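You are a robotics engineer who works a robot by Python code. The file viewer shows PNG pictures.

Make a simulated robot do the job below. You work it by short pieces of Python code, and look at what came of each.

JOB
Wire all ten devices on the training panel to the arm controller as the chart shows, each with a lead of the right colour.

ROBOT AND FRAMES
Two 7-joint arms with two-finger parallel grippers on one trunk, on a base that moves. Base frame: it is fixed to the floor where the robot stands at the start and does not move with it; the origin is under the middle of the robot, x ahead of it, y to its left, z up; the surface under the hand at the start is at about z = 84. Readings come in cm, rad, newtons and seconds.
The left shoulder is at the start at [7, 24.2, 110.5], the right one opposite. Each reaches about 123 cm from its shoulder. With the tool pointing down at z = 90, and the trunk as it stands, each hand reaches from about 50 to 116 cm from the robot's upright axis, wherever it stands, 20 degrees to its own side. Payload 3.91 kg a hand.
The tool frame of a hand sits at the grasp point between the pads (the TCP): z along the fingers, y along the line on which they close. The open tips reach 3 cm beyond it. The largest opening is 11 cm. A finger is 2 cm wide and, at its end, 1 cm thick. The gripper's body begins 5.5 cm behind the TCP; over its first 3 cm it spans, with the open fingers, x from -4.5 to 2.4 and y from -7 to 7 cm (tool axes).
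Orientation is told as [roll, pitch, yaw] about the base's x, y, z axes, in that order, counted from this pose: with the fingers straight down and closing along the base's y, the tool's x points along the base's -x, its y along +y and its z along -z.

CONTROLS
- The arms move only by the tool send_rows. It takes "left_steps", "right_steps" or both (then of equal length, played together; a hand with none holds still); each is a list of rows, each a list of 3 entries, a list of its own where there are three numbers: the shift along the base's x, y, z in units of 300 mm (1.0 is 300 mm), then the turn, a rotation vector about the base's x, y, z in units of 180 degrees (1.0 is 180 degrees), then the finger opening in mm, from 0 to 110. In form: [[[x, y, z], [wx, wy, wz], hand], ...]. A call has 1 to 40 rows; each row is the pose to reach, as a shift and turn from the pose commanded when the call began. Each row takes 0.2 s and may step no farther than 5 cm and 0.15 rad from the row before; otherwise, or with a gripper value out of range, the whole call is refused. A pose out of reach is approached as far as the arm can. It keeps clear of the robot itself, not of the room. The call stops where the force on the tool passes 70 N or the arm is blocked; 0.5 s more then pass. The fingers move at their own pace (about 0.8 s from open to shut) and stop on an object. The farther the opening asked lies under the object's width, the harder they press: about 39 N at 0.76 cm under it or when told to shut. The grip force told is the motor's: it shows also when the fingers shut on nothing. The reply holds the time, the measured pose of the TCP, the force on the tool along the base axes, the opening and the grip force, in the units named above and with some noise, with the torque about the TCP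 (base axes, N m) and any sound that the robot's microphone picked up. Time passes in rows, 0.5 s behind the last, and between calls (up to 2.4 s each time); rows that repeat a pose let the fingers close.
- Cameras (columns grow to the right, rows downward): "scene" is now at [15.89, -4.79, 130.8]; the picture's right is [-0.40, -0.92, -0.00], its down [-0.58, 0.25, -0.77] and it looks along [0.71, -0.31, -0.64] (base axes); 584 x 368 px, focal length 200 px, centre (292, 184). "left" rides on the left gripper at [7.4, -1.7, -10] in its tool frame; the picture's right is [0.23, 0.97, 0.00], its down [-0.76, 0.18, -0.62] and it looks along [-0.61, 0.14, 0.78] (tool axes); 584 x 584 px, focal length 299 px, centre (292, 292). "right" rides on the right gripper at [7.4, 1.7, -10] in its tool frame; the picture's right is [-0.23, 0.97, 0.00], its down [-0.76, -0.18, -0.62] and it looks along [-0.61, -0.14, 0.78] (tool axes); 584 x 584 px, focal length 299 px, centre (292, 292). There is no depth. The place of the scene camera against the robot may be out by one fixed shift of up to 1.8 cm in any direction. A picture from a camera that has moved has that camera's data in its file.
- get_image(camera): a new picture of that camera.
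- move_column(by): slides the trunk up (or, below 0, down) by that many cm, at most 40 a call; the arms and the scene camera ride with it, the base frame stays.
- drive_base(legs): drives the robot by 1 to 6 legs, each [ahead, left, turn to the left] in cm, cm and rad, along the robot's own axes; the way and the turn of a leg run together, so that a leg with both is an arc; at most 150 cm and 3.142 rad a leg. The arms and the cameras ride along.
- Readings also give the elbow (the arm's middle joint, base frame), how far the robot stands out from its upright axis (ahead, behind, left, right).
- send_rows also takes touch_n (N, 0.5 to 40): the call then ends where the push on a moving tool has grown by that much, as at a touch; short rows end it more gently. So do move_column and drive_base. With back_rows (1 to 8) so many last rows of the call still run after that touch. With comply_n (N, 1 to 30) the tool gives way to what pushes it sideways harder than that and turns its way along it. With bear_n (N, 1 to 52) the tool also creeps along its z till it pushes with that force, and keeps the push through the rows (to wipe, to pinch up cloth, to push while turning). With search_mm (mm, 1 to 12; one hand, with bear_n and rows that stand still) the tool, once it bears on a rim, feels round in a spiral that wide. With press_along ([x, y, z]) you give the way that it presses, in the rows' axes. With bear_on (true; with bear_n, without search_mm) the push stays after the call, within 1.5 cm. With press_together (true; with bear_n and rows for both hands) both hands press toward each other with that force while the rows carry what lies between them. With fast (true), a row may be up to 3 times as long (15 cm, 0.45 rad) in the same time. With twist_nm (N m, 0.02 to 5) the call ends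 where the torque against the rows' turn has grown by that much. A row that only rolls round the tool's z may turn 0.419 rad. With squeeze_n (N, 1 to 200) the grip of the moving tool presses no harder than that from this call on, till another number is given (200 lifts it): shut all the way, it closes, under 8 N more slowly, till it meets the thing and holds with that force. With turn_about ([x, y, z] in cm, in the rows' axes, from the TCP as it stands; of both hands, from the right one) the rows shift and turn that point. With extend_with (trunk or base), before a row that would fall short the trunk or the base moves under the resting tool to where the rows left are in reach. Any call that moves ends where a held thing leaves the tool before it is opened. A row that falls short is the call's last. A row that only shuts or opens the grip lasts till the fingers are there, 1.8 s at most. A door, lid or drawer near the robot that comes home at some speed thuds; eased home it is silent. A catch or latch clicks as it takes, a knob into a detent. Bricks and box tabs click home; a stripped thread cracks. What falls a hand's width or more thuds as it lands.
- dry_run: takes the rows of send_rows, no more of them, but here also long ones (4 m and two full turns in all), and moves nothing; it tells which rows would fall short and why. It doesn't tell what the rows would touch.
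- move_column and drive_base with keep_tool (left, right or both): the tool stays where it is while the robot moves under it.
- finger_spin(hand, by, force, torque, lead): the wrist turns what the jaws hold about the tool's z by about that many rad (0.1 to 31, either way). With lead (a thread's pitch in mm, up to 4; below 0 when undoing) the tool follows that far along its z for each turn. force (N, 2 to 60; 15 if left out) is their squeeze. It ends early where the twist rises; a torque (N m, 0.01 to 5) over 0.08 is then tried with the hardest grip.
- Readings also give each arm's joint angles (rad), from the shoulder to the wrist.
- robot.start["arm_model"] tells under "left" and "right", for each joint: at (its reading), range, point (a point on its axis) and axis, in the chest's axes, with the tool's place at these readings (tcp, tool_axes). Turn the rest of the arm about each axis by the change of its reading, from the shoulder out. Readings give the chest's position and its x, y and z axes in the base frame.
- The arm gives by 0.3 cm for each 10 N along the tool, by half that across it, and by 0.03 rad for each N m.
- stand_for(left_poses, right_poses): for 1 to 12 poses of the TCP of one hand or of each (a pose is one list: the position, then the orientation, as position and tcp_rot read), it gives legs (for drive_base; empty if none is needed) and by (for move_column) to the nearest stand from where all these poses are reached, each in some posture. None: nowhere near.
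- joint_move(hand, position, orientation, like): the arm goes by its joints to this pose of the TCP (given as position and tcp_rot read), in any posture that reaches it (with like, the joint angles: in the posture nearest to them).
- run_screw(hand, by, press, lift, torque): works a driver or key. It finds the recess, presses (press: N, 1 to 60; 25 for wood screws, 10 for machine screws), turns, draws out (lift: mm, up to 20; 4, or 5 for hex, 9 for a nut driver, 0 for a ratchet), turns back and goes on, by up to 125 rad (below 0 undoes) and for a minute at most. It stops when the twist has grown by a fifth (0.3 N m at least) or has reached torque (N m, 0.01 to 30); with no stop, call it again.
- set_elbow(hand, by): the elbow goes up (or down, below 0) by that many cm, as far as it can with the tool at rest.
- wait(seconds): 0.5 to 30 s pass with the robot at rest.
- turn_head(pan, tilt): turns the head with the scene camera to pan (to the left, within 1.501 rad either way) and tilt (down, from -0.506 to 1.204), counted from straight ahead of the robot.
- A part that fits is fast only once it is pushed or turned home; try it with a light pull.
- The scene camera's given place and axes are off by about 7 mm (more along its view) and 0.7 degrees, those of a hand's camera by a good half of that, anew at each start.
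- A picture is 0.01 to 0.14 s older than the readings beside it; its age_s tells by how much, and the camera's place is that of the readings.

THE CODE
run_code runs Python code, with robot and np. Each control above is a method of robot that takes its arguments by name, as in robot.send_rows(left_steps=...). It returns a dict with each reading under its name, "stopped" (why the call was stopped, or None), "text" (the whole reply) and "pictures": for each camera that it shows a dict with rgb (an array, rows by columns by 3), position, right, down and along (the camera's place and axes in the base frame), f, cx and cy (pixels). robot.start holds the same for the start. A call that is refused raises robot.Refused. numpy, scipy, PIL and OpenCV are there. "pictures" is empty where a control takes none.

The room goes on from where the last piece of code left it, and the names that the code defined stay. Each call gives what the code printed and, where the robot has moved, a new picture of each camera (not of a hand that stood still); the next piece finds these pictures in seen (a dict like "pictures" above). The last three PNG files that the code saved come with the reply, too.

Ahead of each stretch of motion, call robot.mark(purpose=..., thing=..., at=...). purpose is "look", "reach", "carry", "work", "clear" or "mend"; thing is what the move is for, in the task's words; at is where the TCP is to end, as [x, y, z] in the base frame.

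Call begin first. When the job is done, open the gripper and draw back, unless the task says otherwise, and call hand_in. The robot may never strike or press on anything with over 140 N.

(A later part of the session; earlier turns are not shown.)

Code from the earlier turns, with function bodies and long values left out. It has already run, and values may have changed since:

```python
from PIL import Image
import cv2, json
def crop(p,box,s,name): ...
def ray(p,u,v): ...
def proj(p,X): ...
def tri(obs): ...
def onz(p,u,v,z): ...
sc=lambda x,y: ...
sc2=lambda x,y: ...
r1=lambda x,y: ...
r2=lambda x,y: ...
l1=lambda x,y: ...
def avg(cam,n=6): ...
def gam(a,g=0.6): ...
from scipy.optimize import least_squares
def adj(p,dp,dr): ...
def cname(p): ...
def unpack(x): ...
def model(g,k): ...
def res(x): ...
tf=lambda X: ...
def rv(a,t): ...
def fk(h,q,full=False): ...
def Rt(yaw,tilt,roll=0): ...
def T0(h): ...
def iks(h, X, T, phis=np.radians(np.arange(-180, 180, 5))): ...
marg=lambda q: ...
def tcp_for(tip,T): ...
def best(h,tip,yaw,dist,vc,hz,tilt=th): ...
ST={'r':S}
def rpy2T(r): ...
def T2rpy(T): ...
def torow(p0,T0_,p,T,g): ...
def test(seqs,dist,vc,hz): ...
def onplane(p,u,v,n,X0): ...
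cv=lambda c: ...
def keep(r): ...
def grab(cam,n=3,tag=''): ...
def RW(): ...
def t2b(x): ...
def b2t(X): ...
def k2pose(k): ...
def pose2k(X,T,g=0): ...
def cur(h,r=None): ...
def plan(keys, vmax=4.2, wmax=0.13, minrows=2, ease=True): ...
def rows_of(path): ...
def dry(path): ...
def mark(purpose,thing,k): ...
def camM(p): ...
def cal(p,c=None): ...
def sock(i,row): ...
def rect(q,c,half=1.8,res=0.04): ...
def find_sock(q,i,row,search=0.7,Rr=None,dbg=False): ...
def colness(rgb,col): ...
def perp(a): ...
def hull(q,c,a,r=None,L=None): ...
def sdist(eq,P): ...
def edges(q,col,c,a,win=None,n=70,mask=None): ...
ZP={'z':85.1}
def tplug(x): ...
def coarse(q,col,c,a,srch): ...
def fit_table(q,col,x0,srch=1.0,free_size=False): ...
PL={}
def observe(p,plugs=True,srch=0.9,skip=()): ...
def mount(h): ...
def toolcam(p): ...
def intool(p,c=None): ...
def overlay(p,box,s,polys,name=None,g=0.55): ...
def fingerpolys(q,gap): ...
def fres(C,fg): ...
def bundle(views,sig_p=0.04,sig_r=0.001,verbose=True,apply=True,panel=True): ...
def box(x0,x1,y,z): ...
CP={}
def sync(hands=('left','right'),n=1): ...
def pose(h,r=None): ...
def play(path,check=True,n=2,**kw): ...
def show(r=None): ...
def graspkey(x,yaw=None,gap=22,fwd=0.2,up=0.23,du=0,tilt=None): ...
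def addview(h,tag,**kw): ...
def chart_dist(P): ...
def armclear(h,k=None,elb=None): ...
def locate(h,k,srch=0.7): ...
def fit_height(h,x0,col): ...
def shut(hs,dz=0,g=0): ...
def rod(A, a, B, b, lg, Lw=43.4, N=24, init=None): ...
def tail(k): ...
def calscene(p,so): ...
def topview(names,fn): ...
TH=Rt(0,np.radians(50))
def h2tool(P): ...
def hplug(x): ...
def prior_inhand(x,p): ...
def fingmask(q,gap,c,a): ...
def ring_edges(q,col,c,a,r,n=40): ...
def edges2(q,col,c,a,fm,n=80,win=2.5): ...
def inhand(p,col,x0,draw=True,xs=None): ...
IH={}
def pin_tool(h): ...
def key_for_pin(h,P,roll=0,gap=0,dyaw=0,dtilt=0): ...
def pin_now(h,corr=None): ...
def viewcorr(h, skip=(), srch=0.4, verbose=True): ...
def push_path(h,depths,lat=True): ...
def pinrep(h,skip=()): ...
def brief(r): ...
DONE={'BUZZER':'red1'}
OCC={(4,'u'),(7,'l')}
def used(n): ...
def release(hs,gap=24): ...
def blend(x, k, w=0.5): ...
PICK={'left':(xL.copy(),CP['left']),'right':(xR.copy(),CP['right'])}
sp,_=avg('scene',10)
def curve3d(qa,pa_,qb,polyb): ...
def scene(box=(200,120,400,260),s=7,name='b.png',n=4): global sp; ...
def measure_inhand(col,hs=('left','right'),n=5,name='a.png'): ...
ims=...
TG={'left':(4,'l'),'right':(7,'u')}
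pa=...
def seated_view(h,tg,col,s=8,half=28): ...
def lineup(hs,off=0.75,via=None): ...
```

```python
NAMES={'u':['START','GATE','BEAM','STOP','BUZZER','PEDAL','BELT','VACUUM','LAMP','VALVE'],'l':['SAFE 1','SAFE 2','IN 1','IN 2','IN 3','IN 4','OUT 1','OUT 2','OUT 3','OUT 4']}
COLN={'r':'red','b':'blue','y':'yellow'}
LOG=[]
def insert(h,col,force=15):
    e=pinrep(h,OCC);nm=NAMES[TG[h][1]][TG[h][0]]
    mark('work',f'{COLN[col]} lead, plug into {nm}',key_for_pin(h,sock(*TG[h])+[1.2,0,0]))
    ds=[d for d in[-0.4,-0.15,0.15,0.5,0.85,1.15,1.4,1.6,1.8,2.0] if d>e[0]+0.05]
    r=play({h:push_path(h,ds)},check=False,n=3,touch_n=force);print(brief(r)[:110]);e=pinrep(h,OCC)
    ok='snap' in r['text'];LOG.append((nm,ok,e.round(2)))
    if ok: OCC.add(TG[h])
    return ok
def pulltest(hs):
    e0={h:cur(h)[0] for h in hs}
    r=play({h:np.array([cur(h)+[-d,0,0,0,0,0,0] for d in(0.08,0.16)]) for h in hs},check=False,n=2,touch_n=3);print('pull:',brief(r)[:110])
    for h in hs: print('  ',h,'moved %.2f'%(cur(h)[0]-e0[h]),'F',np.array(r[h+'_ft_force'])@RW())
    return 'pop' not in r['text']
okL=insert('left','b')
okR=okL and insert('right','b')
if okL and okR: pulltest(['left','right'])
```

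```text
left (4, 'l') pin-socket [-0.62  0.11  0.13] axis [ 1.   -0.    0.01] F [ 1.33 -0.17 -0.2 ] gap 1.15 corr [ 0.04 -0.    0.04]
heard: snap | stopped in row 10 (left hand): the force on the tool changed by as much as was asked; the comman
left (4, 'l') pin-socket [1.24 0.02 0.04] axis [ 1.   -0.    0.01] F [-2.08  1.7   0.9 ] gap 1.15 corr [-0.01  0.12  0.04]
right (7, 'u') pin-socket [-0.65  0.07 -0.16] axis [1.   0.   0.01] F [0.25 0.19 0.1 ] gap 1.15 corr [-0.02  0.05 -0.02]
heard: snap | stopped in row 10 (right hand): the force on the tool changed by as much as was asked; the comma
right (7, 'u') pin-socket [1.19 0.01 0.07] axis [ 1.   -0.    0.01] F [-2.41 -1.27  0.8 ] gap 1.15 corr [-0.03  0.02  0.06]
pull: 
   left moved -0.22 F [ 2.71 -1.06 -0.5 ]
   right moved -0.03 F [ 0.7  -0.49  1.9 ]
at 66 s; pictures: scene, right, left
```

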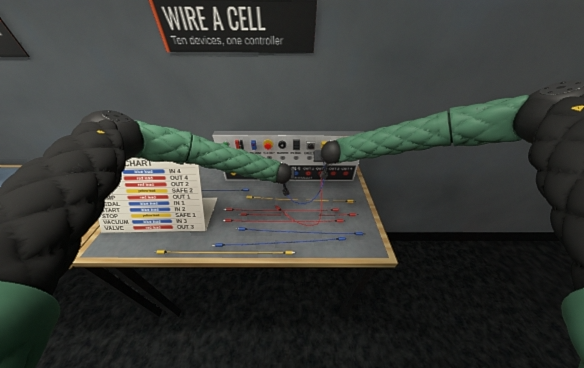

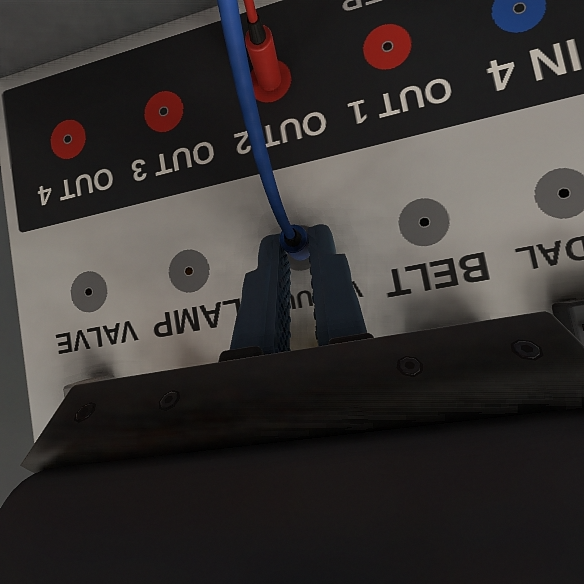

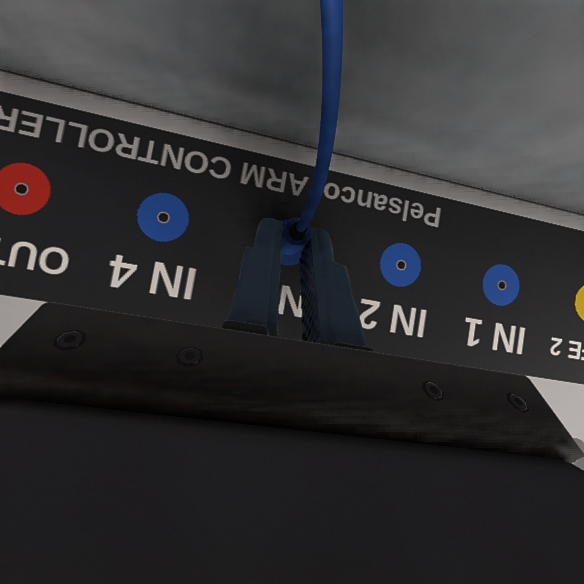

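```python
for h in TG: pinrep(h,OCC)
scene((250,170,350,235),14,n=10)
q=cal(sp)
for nm,k in [('r2L',0),('r2R',0),('y1L',0),('y1R',0),('r3L',0),('r3R',0),('r4R',0),('blue1R',0)]: print(nm,(proj(q,t2b(PL[nm][:3]))-[250,170])*14)
```

```text
left (4, 'l') pin-socket [1.23 0.03 0.04] axis [ 1.   -0.    0.01] F [ 2.71 -1.06 -0.5 ] gap 1.15 corr [ 0.17  0.12 -0.04]
right (7, 'u') pin-socket [1.2  0.01 0.07] axis [1.   0.   0.01] F [ 0.7  -0.49  1.9 ] gap 1.15 corr [ 0.    0.11 -0.02]
r2L [-288.5   552.28]
r2R [1199.22  558.94]
y1L [ -8.37 382.19]
y1R [1405.59  439.48]
r3L [-93.53 624.09]
r3R [1436.14  625.75]
r4R [1261.77  711.4 ]
blue1R [-57.6  279.41]
at 66 s; pictures: b.png
```

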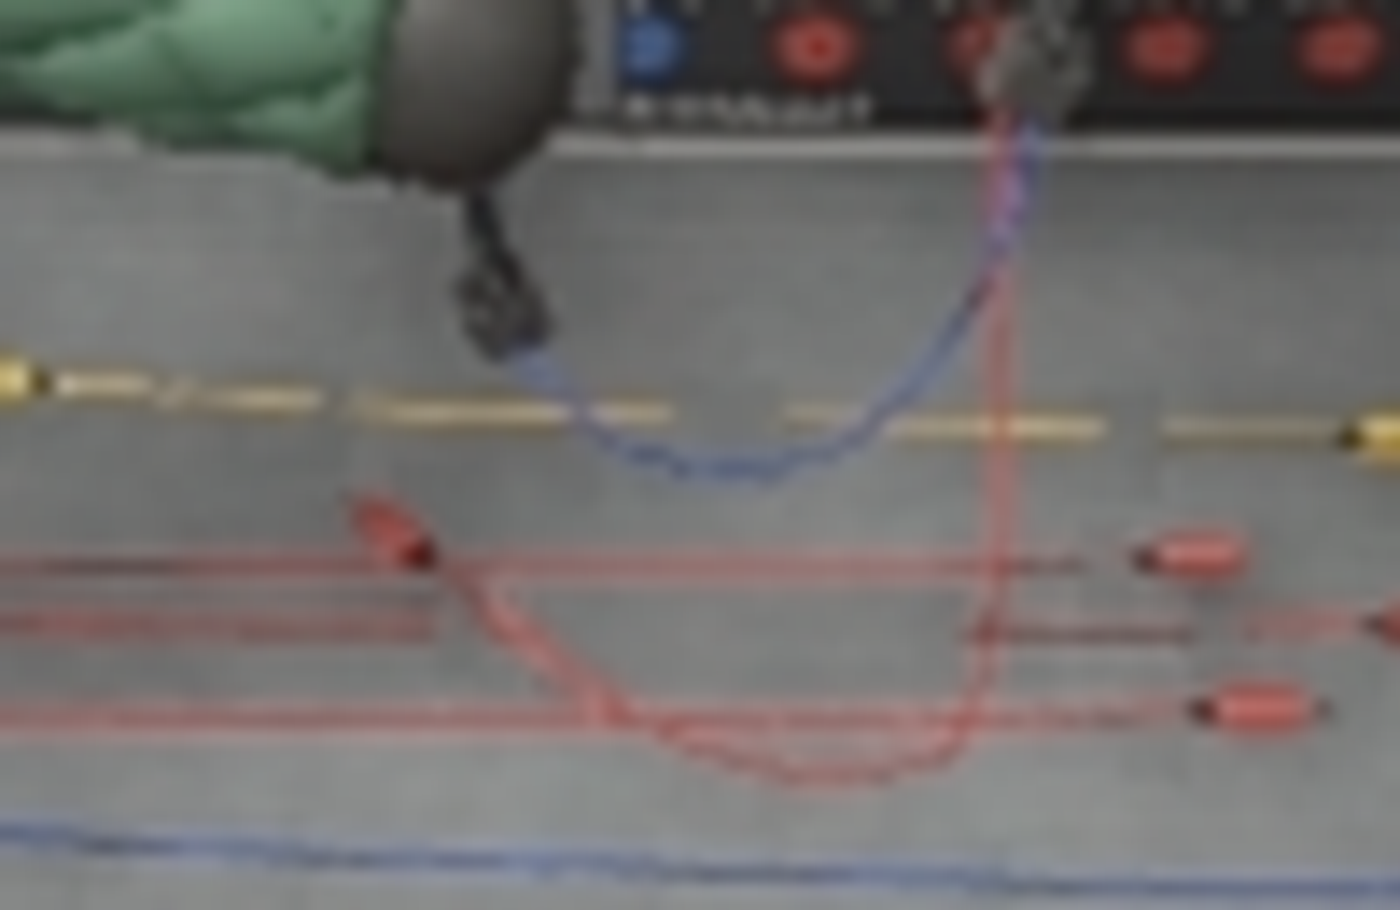

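```python
DONE['VACUUM']='blue2';used('blue2')
q=cal(sp);c=b2t(onz(q,250+385/14,170+525/14,84.75));t_=b2t(onz(q,250+425/14,170+553/14,84.75));print(c,np.degrees(np.arctan2(*(c-t_)[[1,0]])))
PL['redX']=np.r_[c[:2],84.7,45.]
cL,cR=cur('left'),cur('right');cL[6]=cR[6]=24
gL=graspkey(PL['redX']);hL=gL+[0,0,5,0,-4,0,0]
mark('clear','blue lead',cR+[-3,0,4,0,0,0,0])
release(['left','right'])
pa=plan({'left':[cL+[-1.5,0,2.2,0,0,0,0],[-10,4.5,96,18,47,0,24],hL],
         'right':[cR+[-1.8,0,1.8,0,0,0,0],[-8,-21,104,-15,48,0,24],[-14,-31,101,-48,48,0,22]]})
mark('mend','loose plug of the red lead',gL)
play(pa,n=4);print(brief(ST['r']));show();scene((220,130,380,240),8)
d=fit_table(cal(CP['left']),'r',PL['redX'],1.5);print(d['x'],d['n'],d['rms'])
q=cal(CP['left']);m=proj(q,t2b(d['x'][:3])).astype(int)
_=overlay(CP['left'],(m[0]-80,max(m[1]-80,0),m[0]+80,m[1]+60),7,[(hull(q,*tplug(d['x']))[0],(255,255,0),True)]+[([e],(0,255,0),False) for e in d['E']],'a.png')
```

```text
[-18.85   5.34  84.75] 48.629273154703036

t 70.7 stopped None
left [-18.61   5.52  89.95  44.86  46.03  -0.07] gap 2.24 grip 0.0 F [0.16 0.16 0.  ] q [ 1.51  0.34 -2.03  1.78  0.81 -1.69  2.39] elb [-38.  39. 128.]
right [-14.   -30.94 100.89 -47.78  48.1   -0.1 ] gap 2.26 grip 0.1 F [ 0.1 -0.6 -0.4] q [ 1.77  0.71 -2.16  1.91 -2.33  1.53 -0.94] elb [-48. -58. 140.]
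[-19.23   5.26  84.7   39.67] 51 0.9863704321799566
at 71 s; pictures: scene, right, left, b.png, a.png
```

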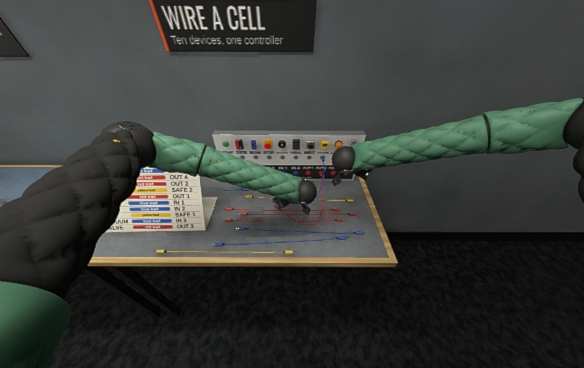

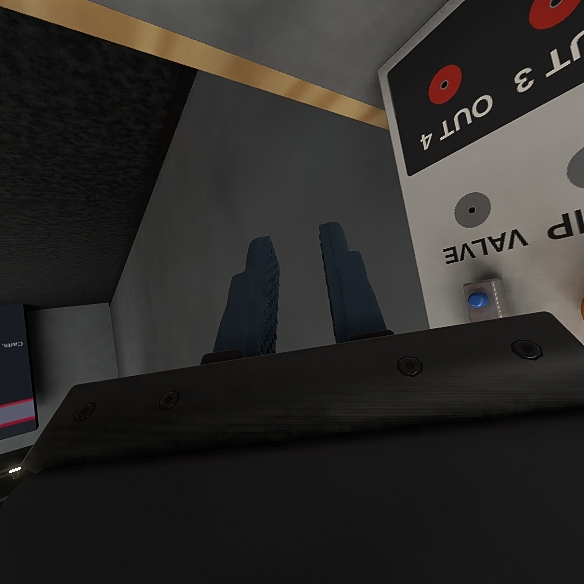

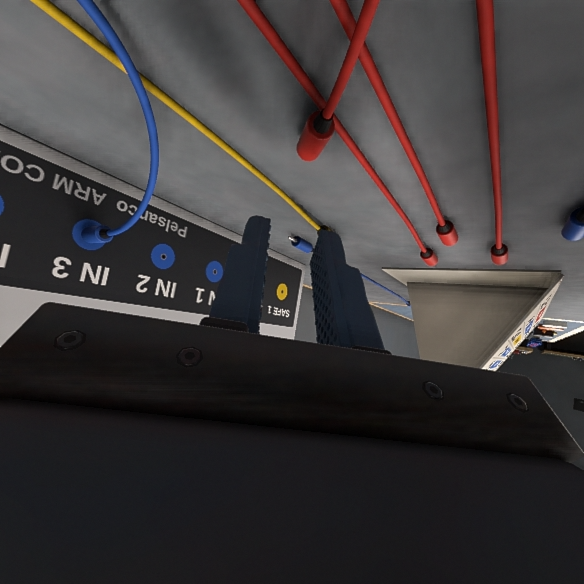

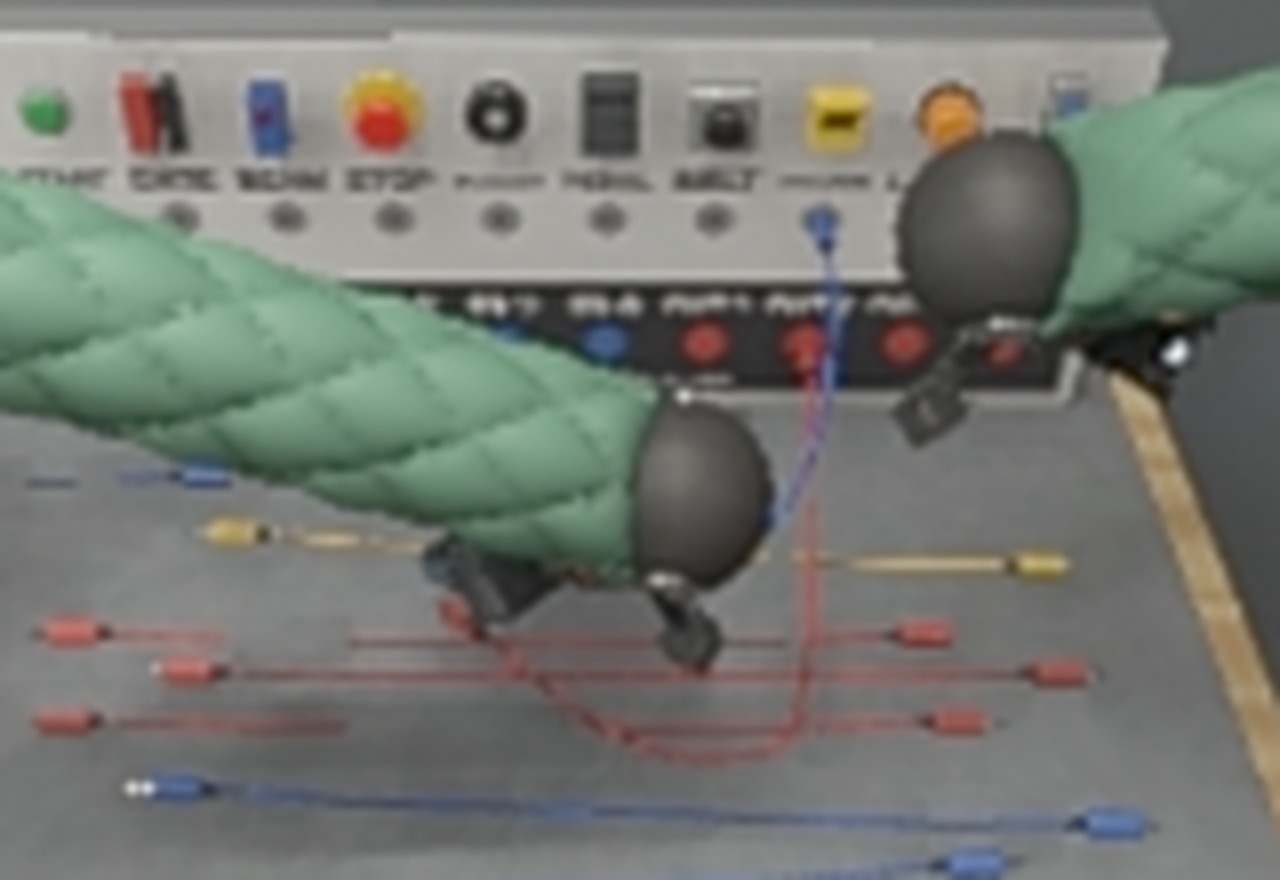

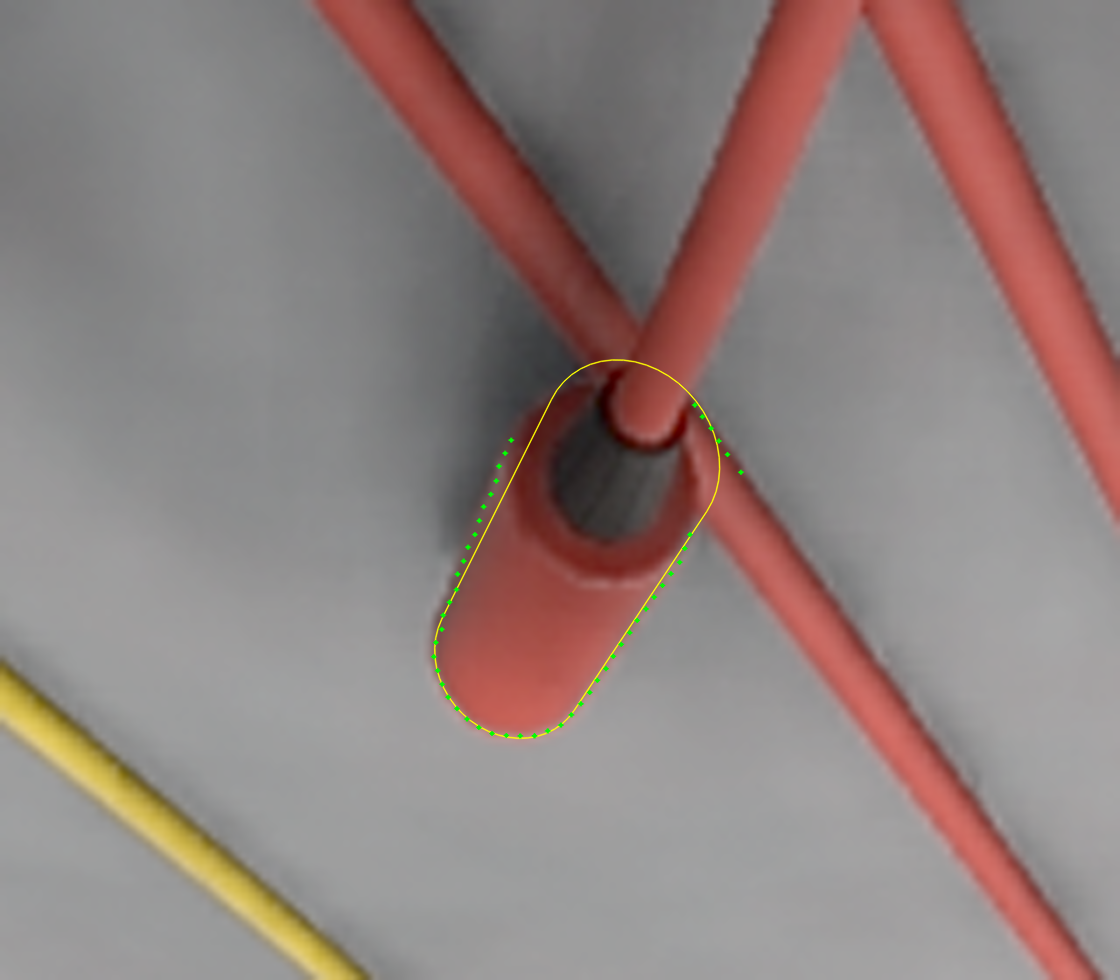

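```python
def tplug5(x):
    y,p=np.radians(x[3:5]);return t2b(x[:3]),RW()@np.array([np.cos(p)*np.cos(y),np.cos(p)*np.sin(y),np.sin(p)])
def fit_free(q,col,x0,sig=(1,1,0.3,10,8),contact=True):
    z=np.r_[x0,0.2];fm=np.zeros((584,584),np.uint8)
    for it in range(5):
        c,a=tplug5(z);E=edges2(q,col,c,a,fm,win=3 if it<3 else 1.5);E2=ring_edges(q,col,c-a*1.3,a,0.385)
        def f(z):
            c,a=tplug5(z);r=[(sdist(hull(q,c,a)[1],E)-z[5])/0.4]
            if len(E2): r.append(sdist(hull(q,c-a*1.3,a,0.385,1e-3)[1],E2)/0.6)
            low=z[2]-1.3*abs(np.sin(np.radians(z[4])))-0.6*np.cos(np.radians(z[4]))
            return np.concatenate(r+[(z[:5]-x0)/sig,[(z[5]-0.2)/0.2,contact*(low-(ZP['z']-0.6))/0.04]])
        s=least_squares(f,z,loss='soft_l1',x_scale=[.1,.1,.1,2,2,1]);z=s.x
    return z[:5],np.vstack([E,E2]),np.sqrt(np.mean(s.fun**2))
print(viewcorr('left',OCC))
x,E,rms=fit_free(q,'r',np.r_[d['x'][:2],84.85,42,-7]);print(x,len(E),rms)
c,a=tplug5(x);bx_=(m[0]-80,max(m[1]-80,0))
wire=np.array([b2t(onz(q,bx_[0]+u/7,bx_[1]+v/7,ZP['z']-0.4)) for u,v in[(360,0),(560,280),(740,500),(900,730),(1075,975)]]);print(wire)
_=overlay(CP['left'],(m[0]-80,max(m[1]-80,0),m[0]+80,m[1]+60),7,[(hull(q,c,a)[0],(255,255,0),True),(hull(q,c-1.3*a,a,0.6,1e-3)[0],(255,255,0),True)]+[([e],(0,255,0),False) for e in E],'a.png')
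```

```text
left sockets [(0, 'l'), (2, 'l'), (3, 'l')] corr [-0.01  0.   -0.05] rms 0.31
[-0.01  0.   -0.05]
[-19.29   5.09  84.89  43.47  -7.6 ] 100 0.8810808786849225
[[-20.27   1.31  84.3 ]
 [-20.24   3.38  84.3 ]
 [-20.36   5.58  84.3 ]
 [-20.31   8.54  84.3 ]
 [-20.27  13.02  84.3 ]]
at 71 s; pictures: a.png
```

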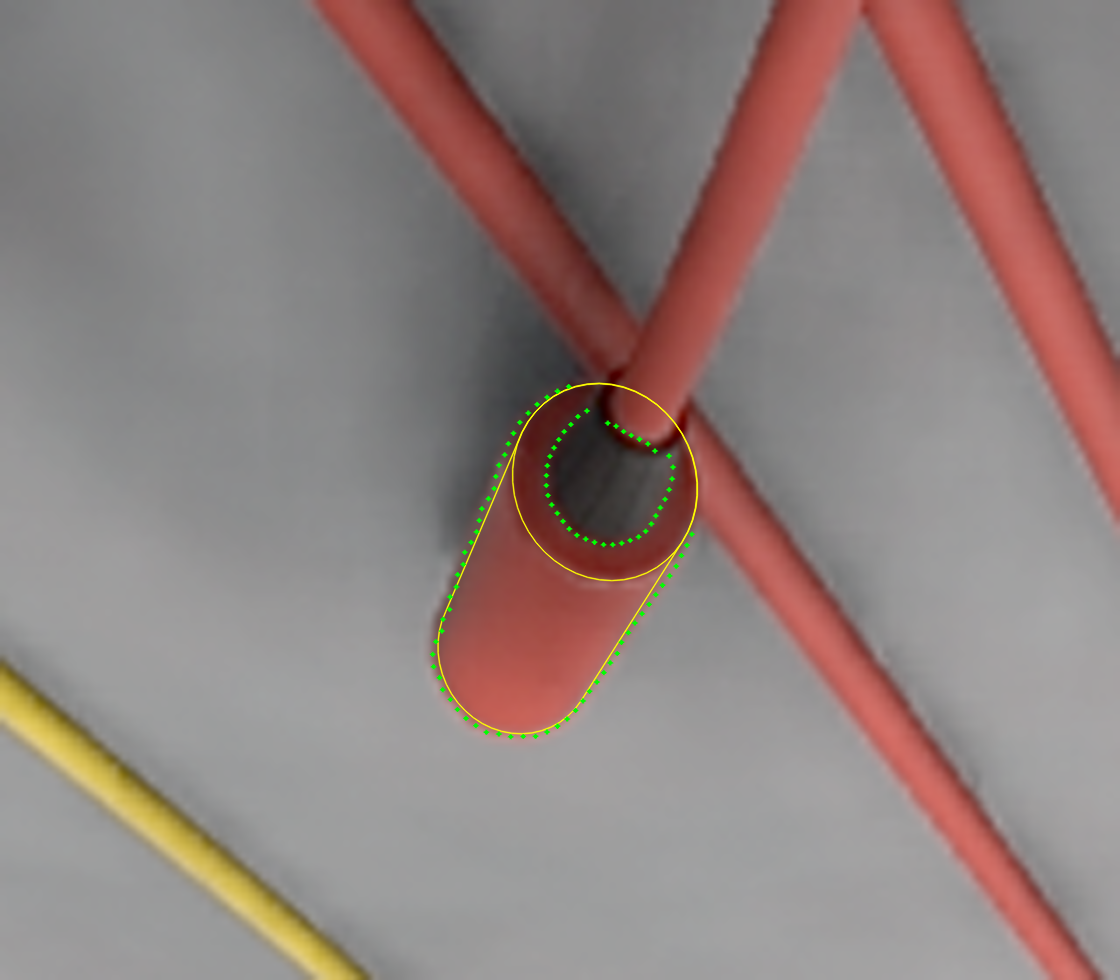

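```python
xX=x.copy();xX[2]-=0.03
gL=graspkey(xX[:4],fwd=0.25,up=0.32,tilt=50+xX[4],gap=20)
pa=plan({'left':[gL+[0,0,1.6,0,0,0,0],gL]},vmax=1.2,wmax=0.05)
play(pa,touch_n=3,n=3);print(brief(ST['r']));show();print(gL)
_=overlay(CP['left'],(235,185,355,285),8,fingerpolys(intool(CP['left']),CP['left']['gap']+0.17)+[(hull(cal(CP['left']),*tplug5(xX))[0],(0,255,0),True)],'a.png',g=0.5)
```

```text
t 73.1 stopped None
left [-19.23   5.31  85.12  43.89  42.6    0.36] gap 2.04 grip 0.0 F [-0.2   0.57 -0.5 ] q [ 1.46  0.34 -2.04  1.74  0.8  -1.61  2.38] elb [-39.  38. 126.]
right [-13.99 -30.91 100.9  -47.76  48.11  -0.1 ] gap 2.26 grip 0.1 F [ 0.37  0.77 -0.9 ] q [ 1.76  0.71 -2.16  1.91 -2.34  1.53 -0.94] elb [-48. -57. 139.]
[-19.11   5.26  85.18  43.47  42.4    0.    20.  ]
at 73 s; pictures: scene, left, a.png
```

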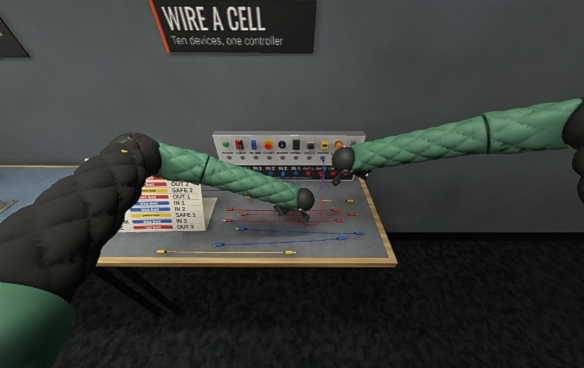

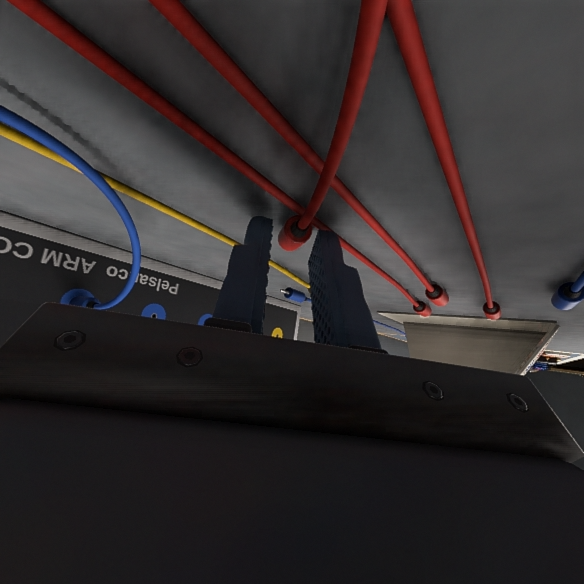

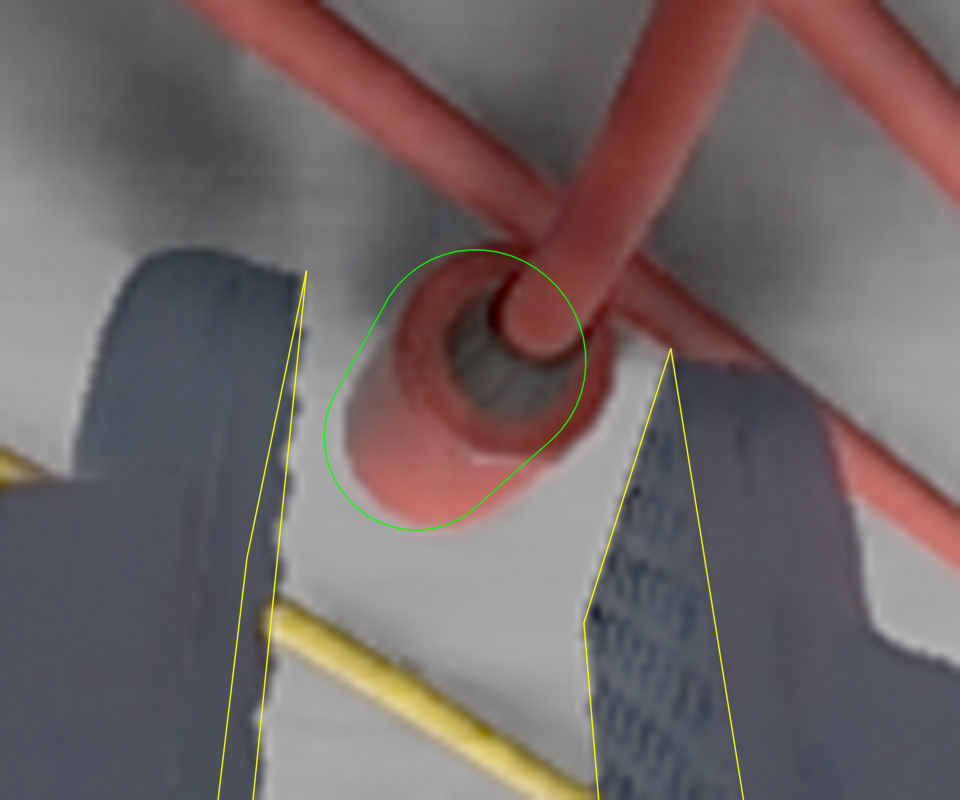

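```python
def prior_inhand(x,p):
    a0=tplug5(x)[1] if len(x)>4 else tplug(x)[1]
    c=((t2b(x[:3])-p['X'])@p['T']-[0,0,3])@TH.T;a=(a0@p['T'])@TH.T
    return np.array([c[0],0,c[2],0,np.degrees(np.arcsin(a[2]))])
shut(['left']);print(ST['r']['left_finger_gap'])
PICK['left']=(xX.copy(),CP['left']);TG={'left':(4,'u')}
if 1.0<ST['r']['left_finger_gap']<1.3:
    cL=cur('left')
    pa=plan({'left':[cL+[0,0,2.5,0,1,0,0],[-14,4.5,96,22,47,0,0],[-6,3.2,99.3,0,49,0,0]]},vmax=3.2)
    mark('mend','red lead, back into BUZZER',[-1,cv(4),99.2,0,50,0])
    play(pa,n=1);print(brief(ST['r']));show();scene((220,130,380,240),8)
    measure_inhand('r',('left',))
```

```text
1.14

t 76.0 stopped None
left [-6.    3.1  99.26 -0.29 49.24  0.07] gap 1.14 grip 38.5 F [0.23 1.14 0.  ] q [ 1.69  0.45 -2.1   1.77  0.59 -1.05  1.79] elb [-40.  45. 138.]
right [-14.   -30.9  100.91 -47.76  48.12  -0.11] gap 2.26 grip 0.0 F [ 0.35 -0.09 -0.1 ] q [ 1.77  0.71 -2.16  1.91 -2.34  1.53 -0.94] elb [-48. -58. 140.]
left inhand [-0.02  0.01 -0.35 -0.1   0.77] prior [-0.02  0.   -0.33  0.    0.19] bias 0.03 rs 0.38 n 34 29 rms 0.50 pin tip [ 2.58  0.   -0.32]
at 76 s; pictures: scene, left, b.png, a.png
```

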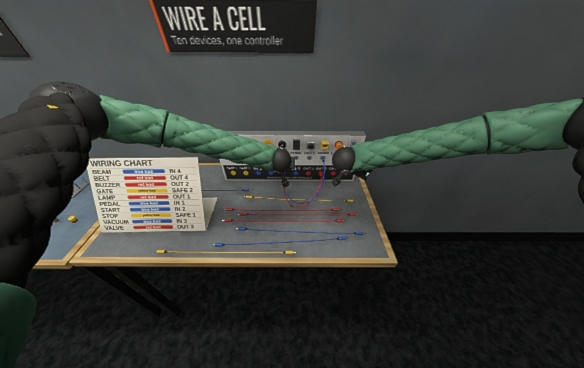

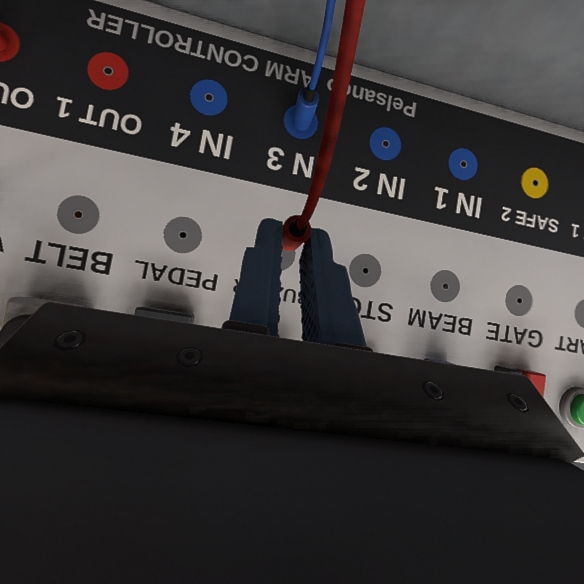

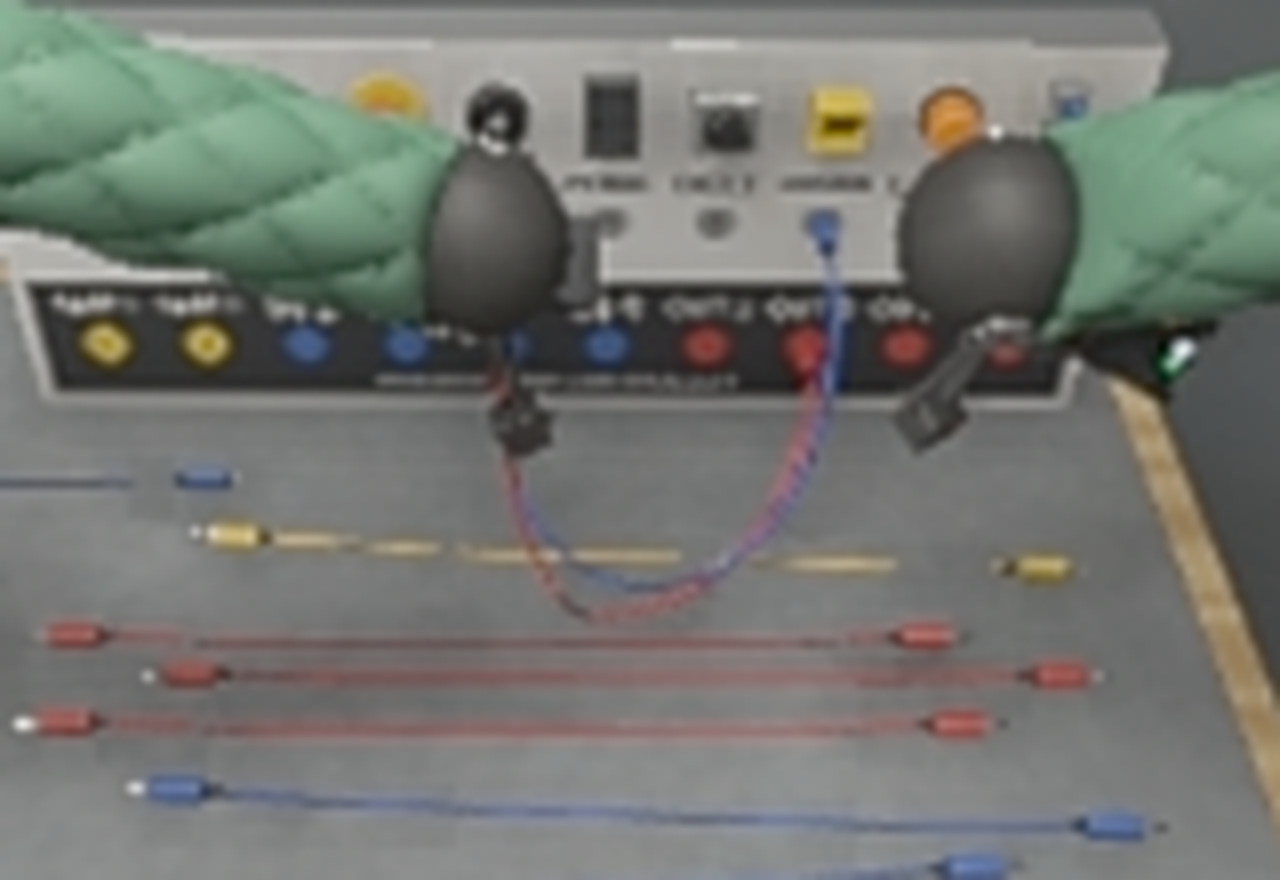

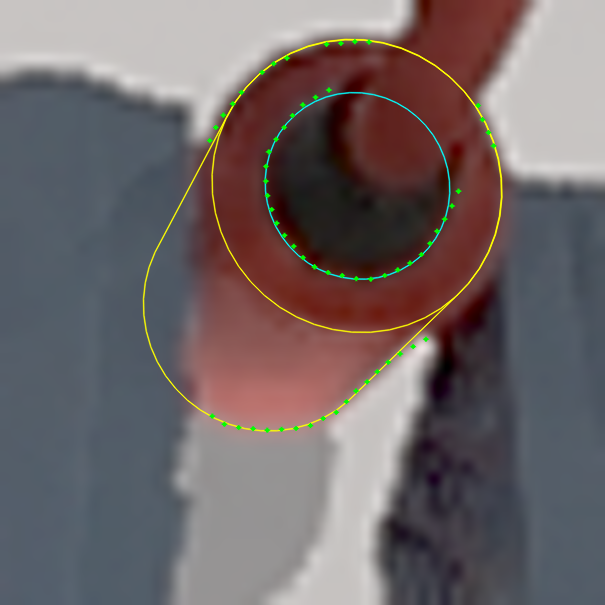

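```python
lineup(['left'],via={'left':[-1,0,0]})
if insert('left','r'): pulltest(['left']);pinrep('left',OCC)
scene((220,130,380,240),8)
```

```text
left (4, 'u') pin-socket [-0.81  0.23 -0.  ] axis [ 1. -0. -0.] F [ 0.21  0.6  -1.4 ] gap 1.14 corr [ 0.01 -0.03  0.06]
left (4, 'u') pin-socket [-0.81  0.23 -0.  ] axis [ 1. -0. -0.] F [ 0.21  0.6  -1.4 ] gap 1.14 corr [ 0.01 -0.03  0.06]
heard: snap | stopped in row 10 (left hand): the force on the tool changed by as much as was asked; the comman
left (4, 'u') pin-socket [1.32 0.01 0.03] axis [ 1.   -0.01  0.  ] F [-3.09  1.25 -0.4 ] gap 1.14 corr [0.08 0.08 0.04]
pull: stopped in row 2 (left hand): the force on the tool changed by as much as was asked; the commanded pose now li
   left moved 0.09 F [-0.39  2.62 -0.6 ]
left (4, 'u') pin-socket [1.35 0.01 0.03] axis [ 1. -0. -0.] F [-0.39  2.62 -0.6 ] gap 1.14 corr [ 0.01 -0.04  0.02]
at 81 s; pictures: scene, left, b.png
```

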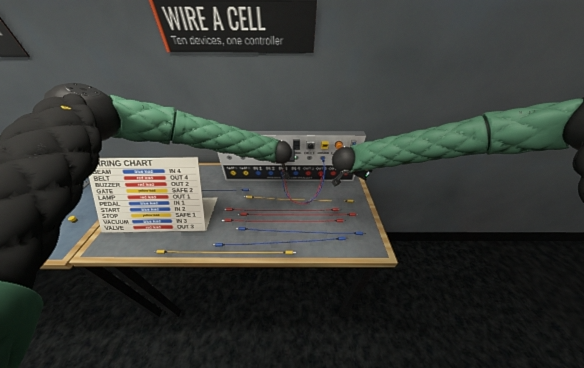

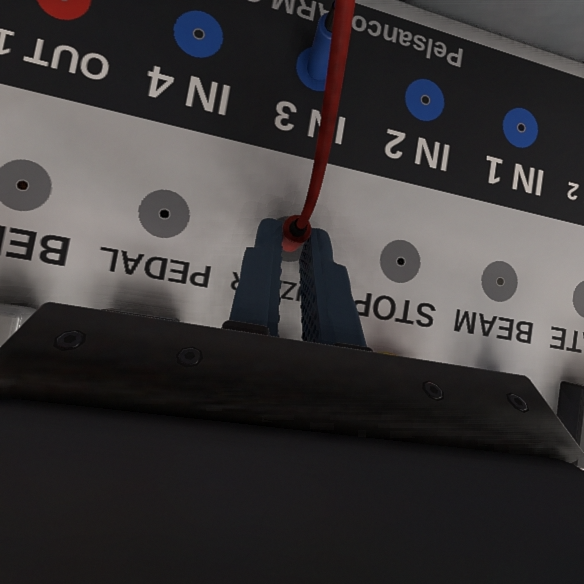

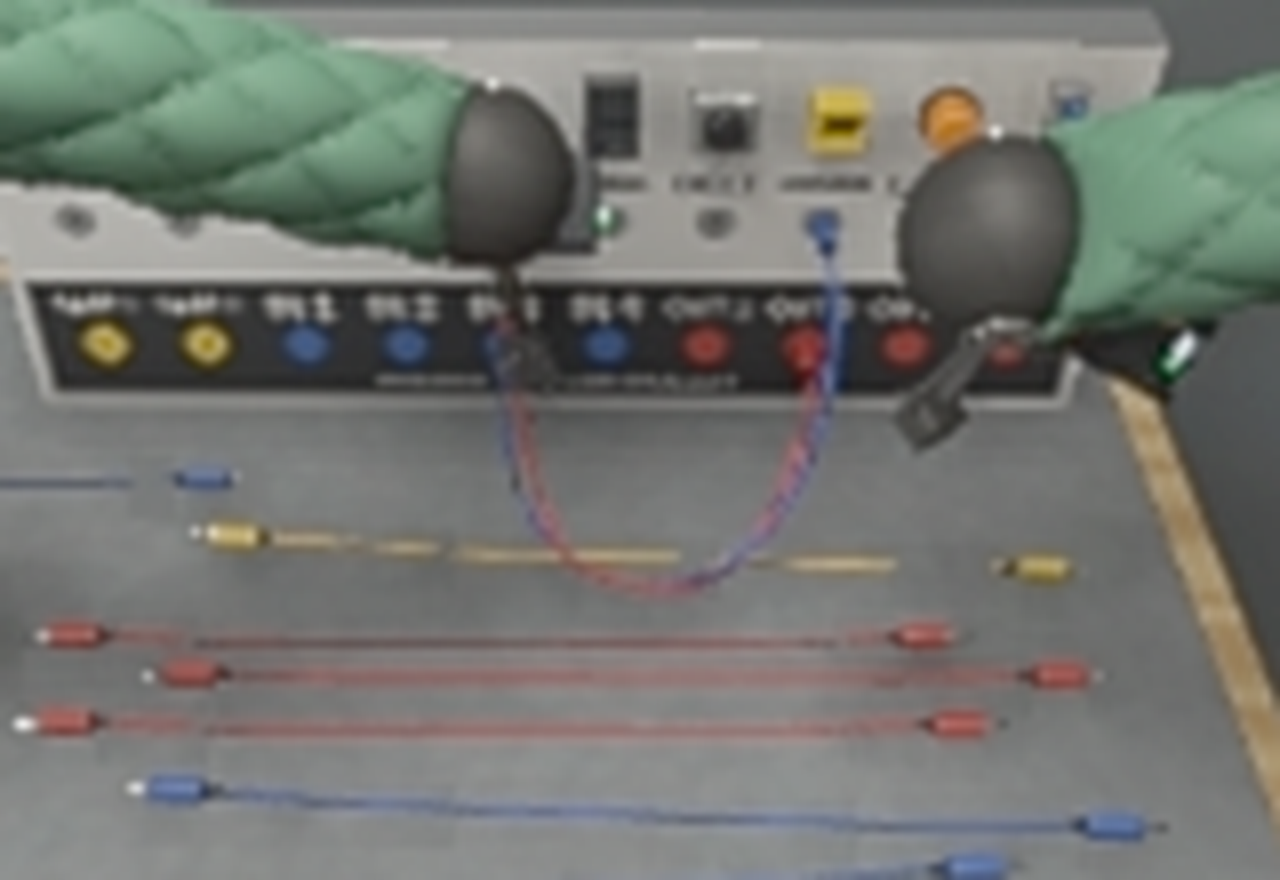

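```python
DONE['BUZZER']='red1';PL.pop('redX')
cL=cur('left');cL[6]=24
xb=PL['blue1R'].copy();gD=np.r_[xb[:3]+[0,0.3,0.14],76,40,0,23];hD=gD+[-1.5,0.5,5,-3,0,0,0]
mark('clear','red lead',cL+[-3,0,4,0,0,0,0])
release(['left'])
pa=plan({'left':[cL+[-1.8,0,1.8,0,0,0,0],[-8,14,103,28,45,0,24],[-9.5,22,97,65,41,0,23],hD],
         'right':[cur('right')+[-0.3,-1.5,0.5,1,0,0,0],[-16,-39,104,-40,48,0,22],[-18,-47,106,-35,48,0,22],[-19,-51,106.5,-35,48,0,22]]})
mark('reach','blue lead behind the chart',gD)
play(pa,n=3);print(brief(ST['r']));show();scene((220,130,380,240),8);print(armclear('left'))
xb=locate('left','blue1R');xy=locate('left','y1L')
```

```text
t 84.5 stopped None
left [-8.68 22.43 89.82 73.2  40.53 -0.34] gap 2.44 grip 0.1 F [0.05 1.08 0.2 ] q [ 1.52  0.47 -2.    1.48  1.05 -1.62  2.42] elb [-41.  45. 129.]
right [-19.07 -51.1  106.51 -34.79  48.03  -0.07] gap 2.26 grip 0.1 F [-0.16  0.16 -0.3 ] q [ 1.88  1.2  -2.17  2.06 -2.52  1.26 -1.4 ] elb [-68. -74. 138.]
13.878664575907674
blue1R seen [ -7.44  21.62  84.7  -90.55] shift [-0.17 -0.1   0.   -0.67] 50 0.51
y1L seen [-12.32  19.14  84.7   86.12] shift [ 0.04 -0.02  0.   -0.77] 55 0.37
at 84 s; pictures: scene, right, left, b.png
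```

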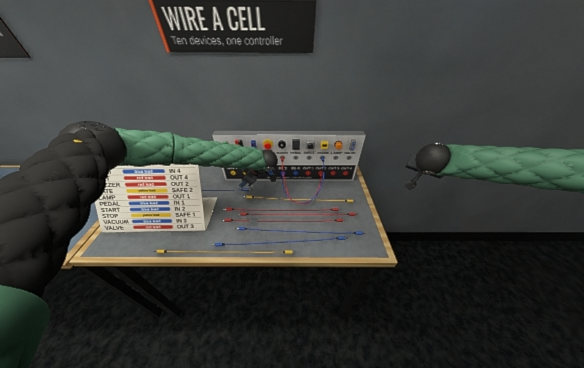

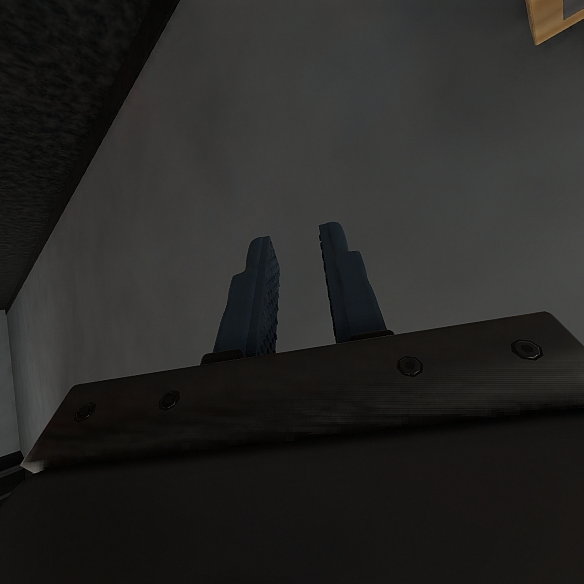

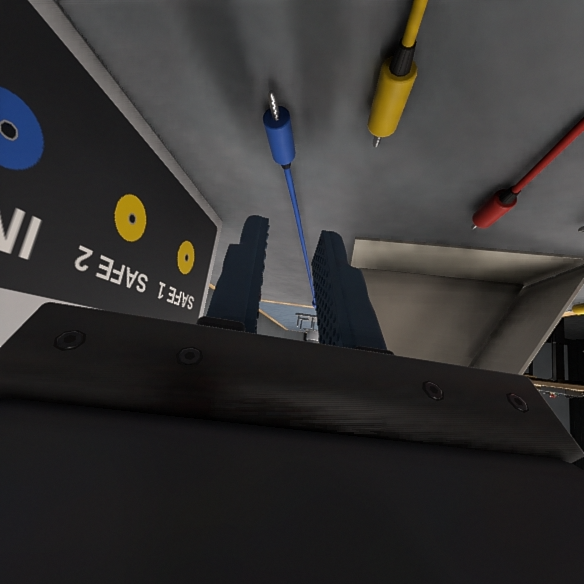

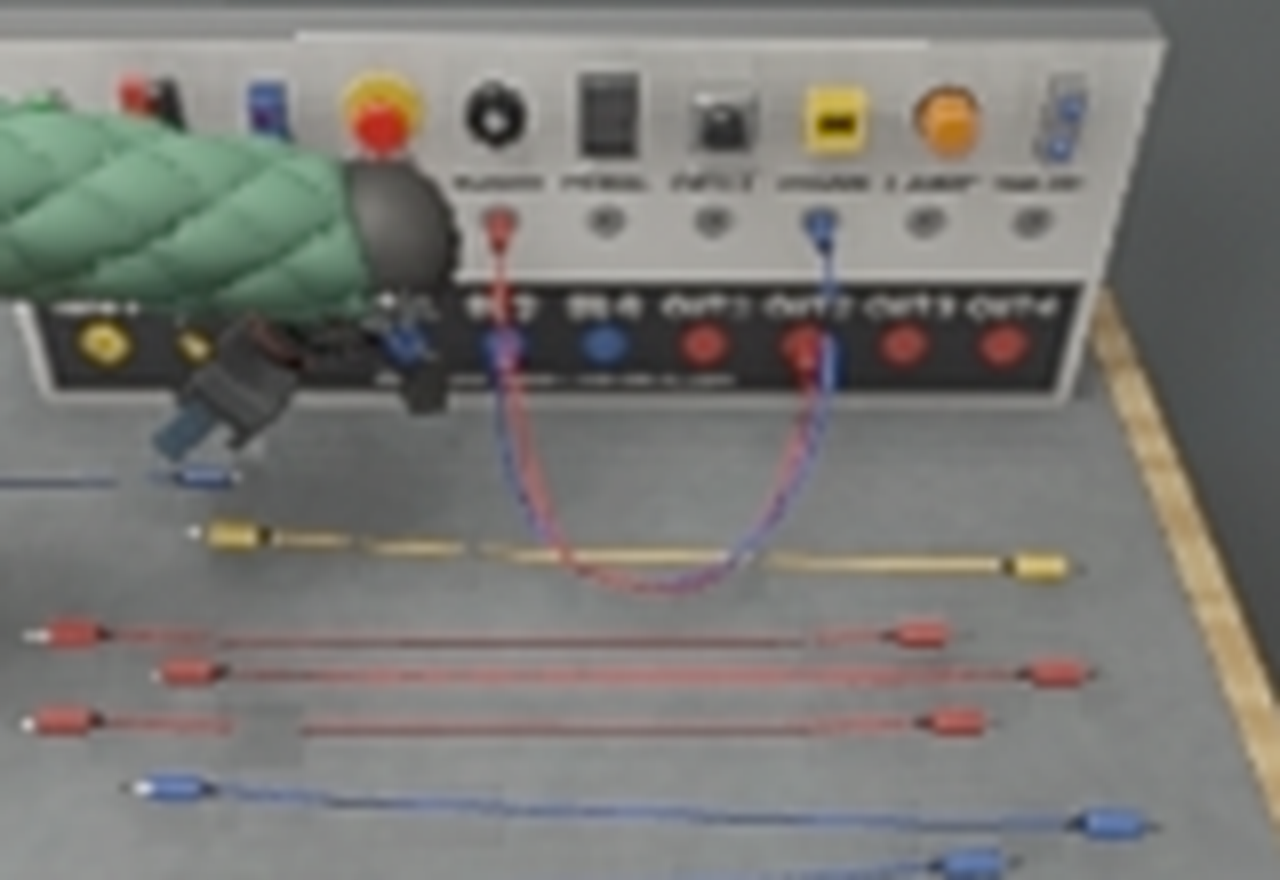

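```python
gD=np.r_[xb[:3]+[0,0.35,0.16],77,40,0,23]
play(plan({'left':[gD+[-0.05,0,1.5,-0.5,0,0,0],gD]},vmax=1.2,wmax=0.05),touch_n=4,n=1);print(brief(ST['r']))
shut(['left']);print(ST['r']['left_finger_gap'],cur('left'));zD=cur('left')[2]
if 1.0<ST['r']['left_finger_gap']<1.5:
    cL=cur('left')
    pa=plan({'left':[cL+[-0.5,-0.2,3,0,0,0,0],[-14,16,96,76,40,0,0],[-22,5,96,74,40,0,0]]},vmax=2.5)
    mark('carry','blue lead, out from behind the chart',[-29.3,-13,85,72,40,0])
    play(pa,n=3);print(brief(ST['r']));show();scene((180,130,380,250),7)
```

```text
1.11 [-7.38 22.17 84.87 77.01 39.95  0.02  0.  ]

t 90.8 stopped None
left [-22.02   5.03  95.95  73.96  39.72   0.24] gap 1.12 grip 38.5 F [ 0.19  0.07 -1.2 ] q [ 1.54  0.32 -1.91  1.72  1.2  -1.87  2.72] elb [-38.  38. 130.]
right [-19.15 -51.03 106.45 -34.99  47.99   0.01] gap 2.26 grip 0.1 F [-0.03  0.09 -1.1 ] q [ 1.87  1.2  -2.16  2.06 -2.52  1.27 -1.4 ] elb [-68. -74. 138.]
at 91 s; pictures: scene, left, b.png
```

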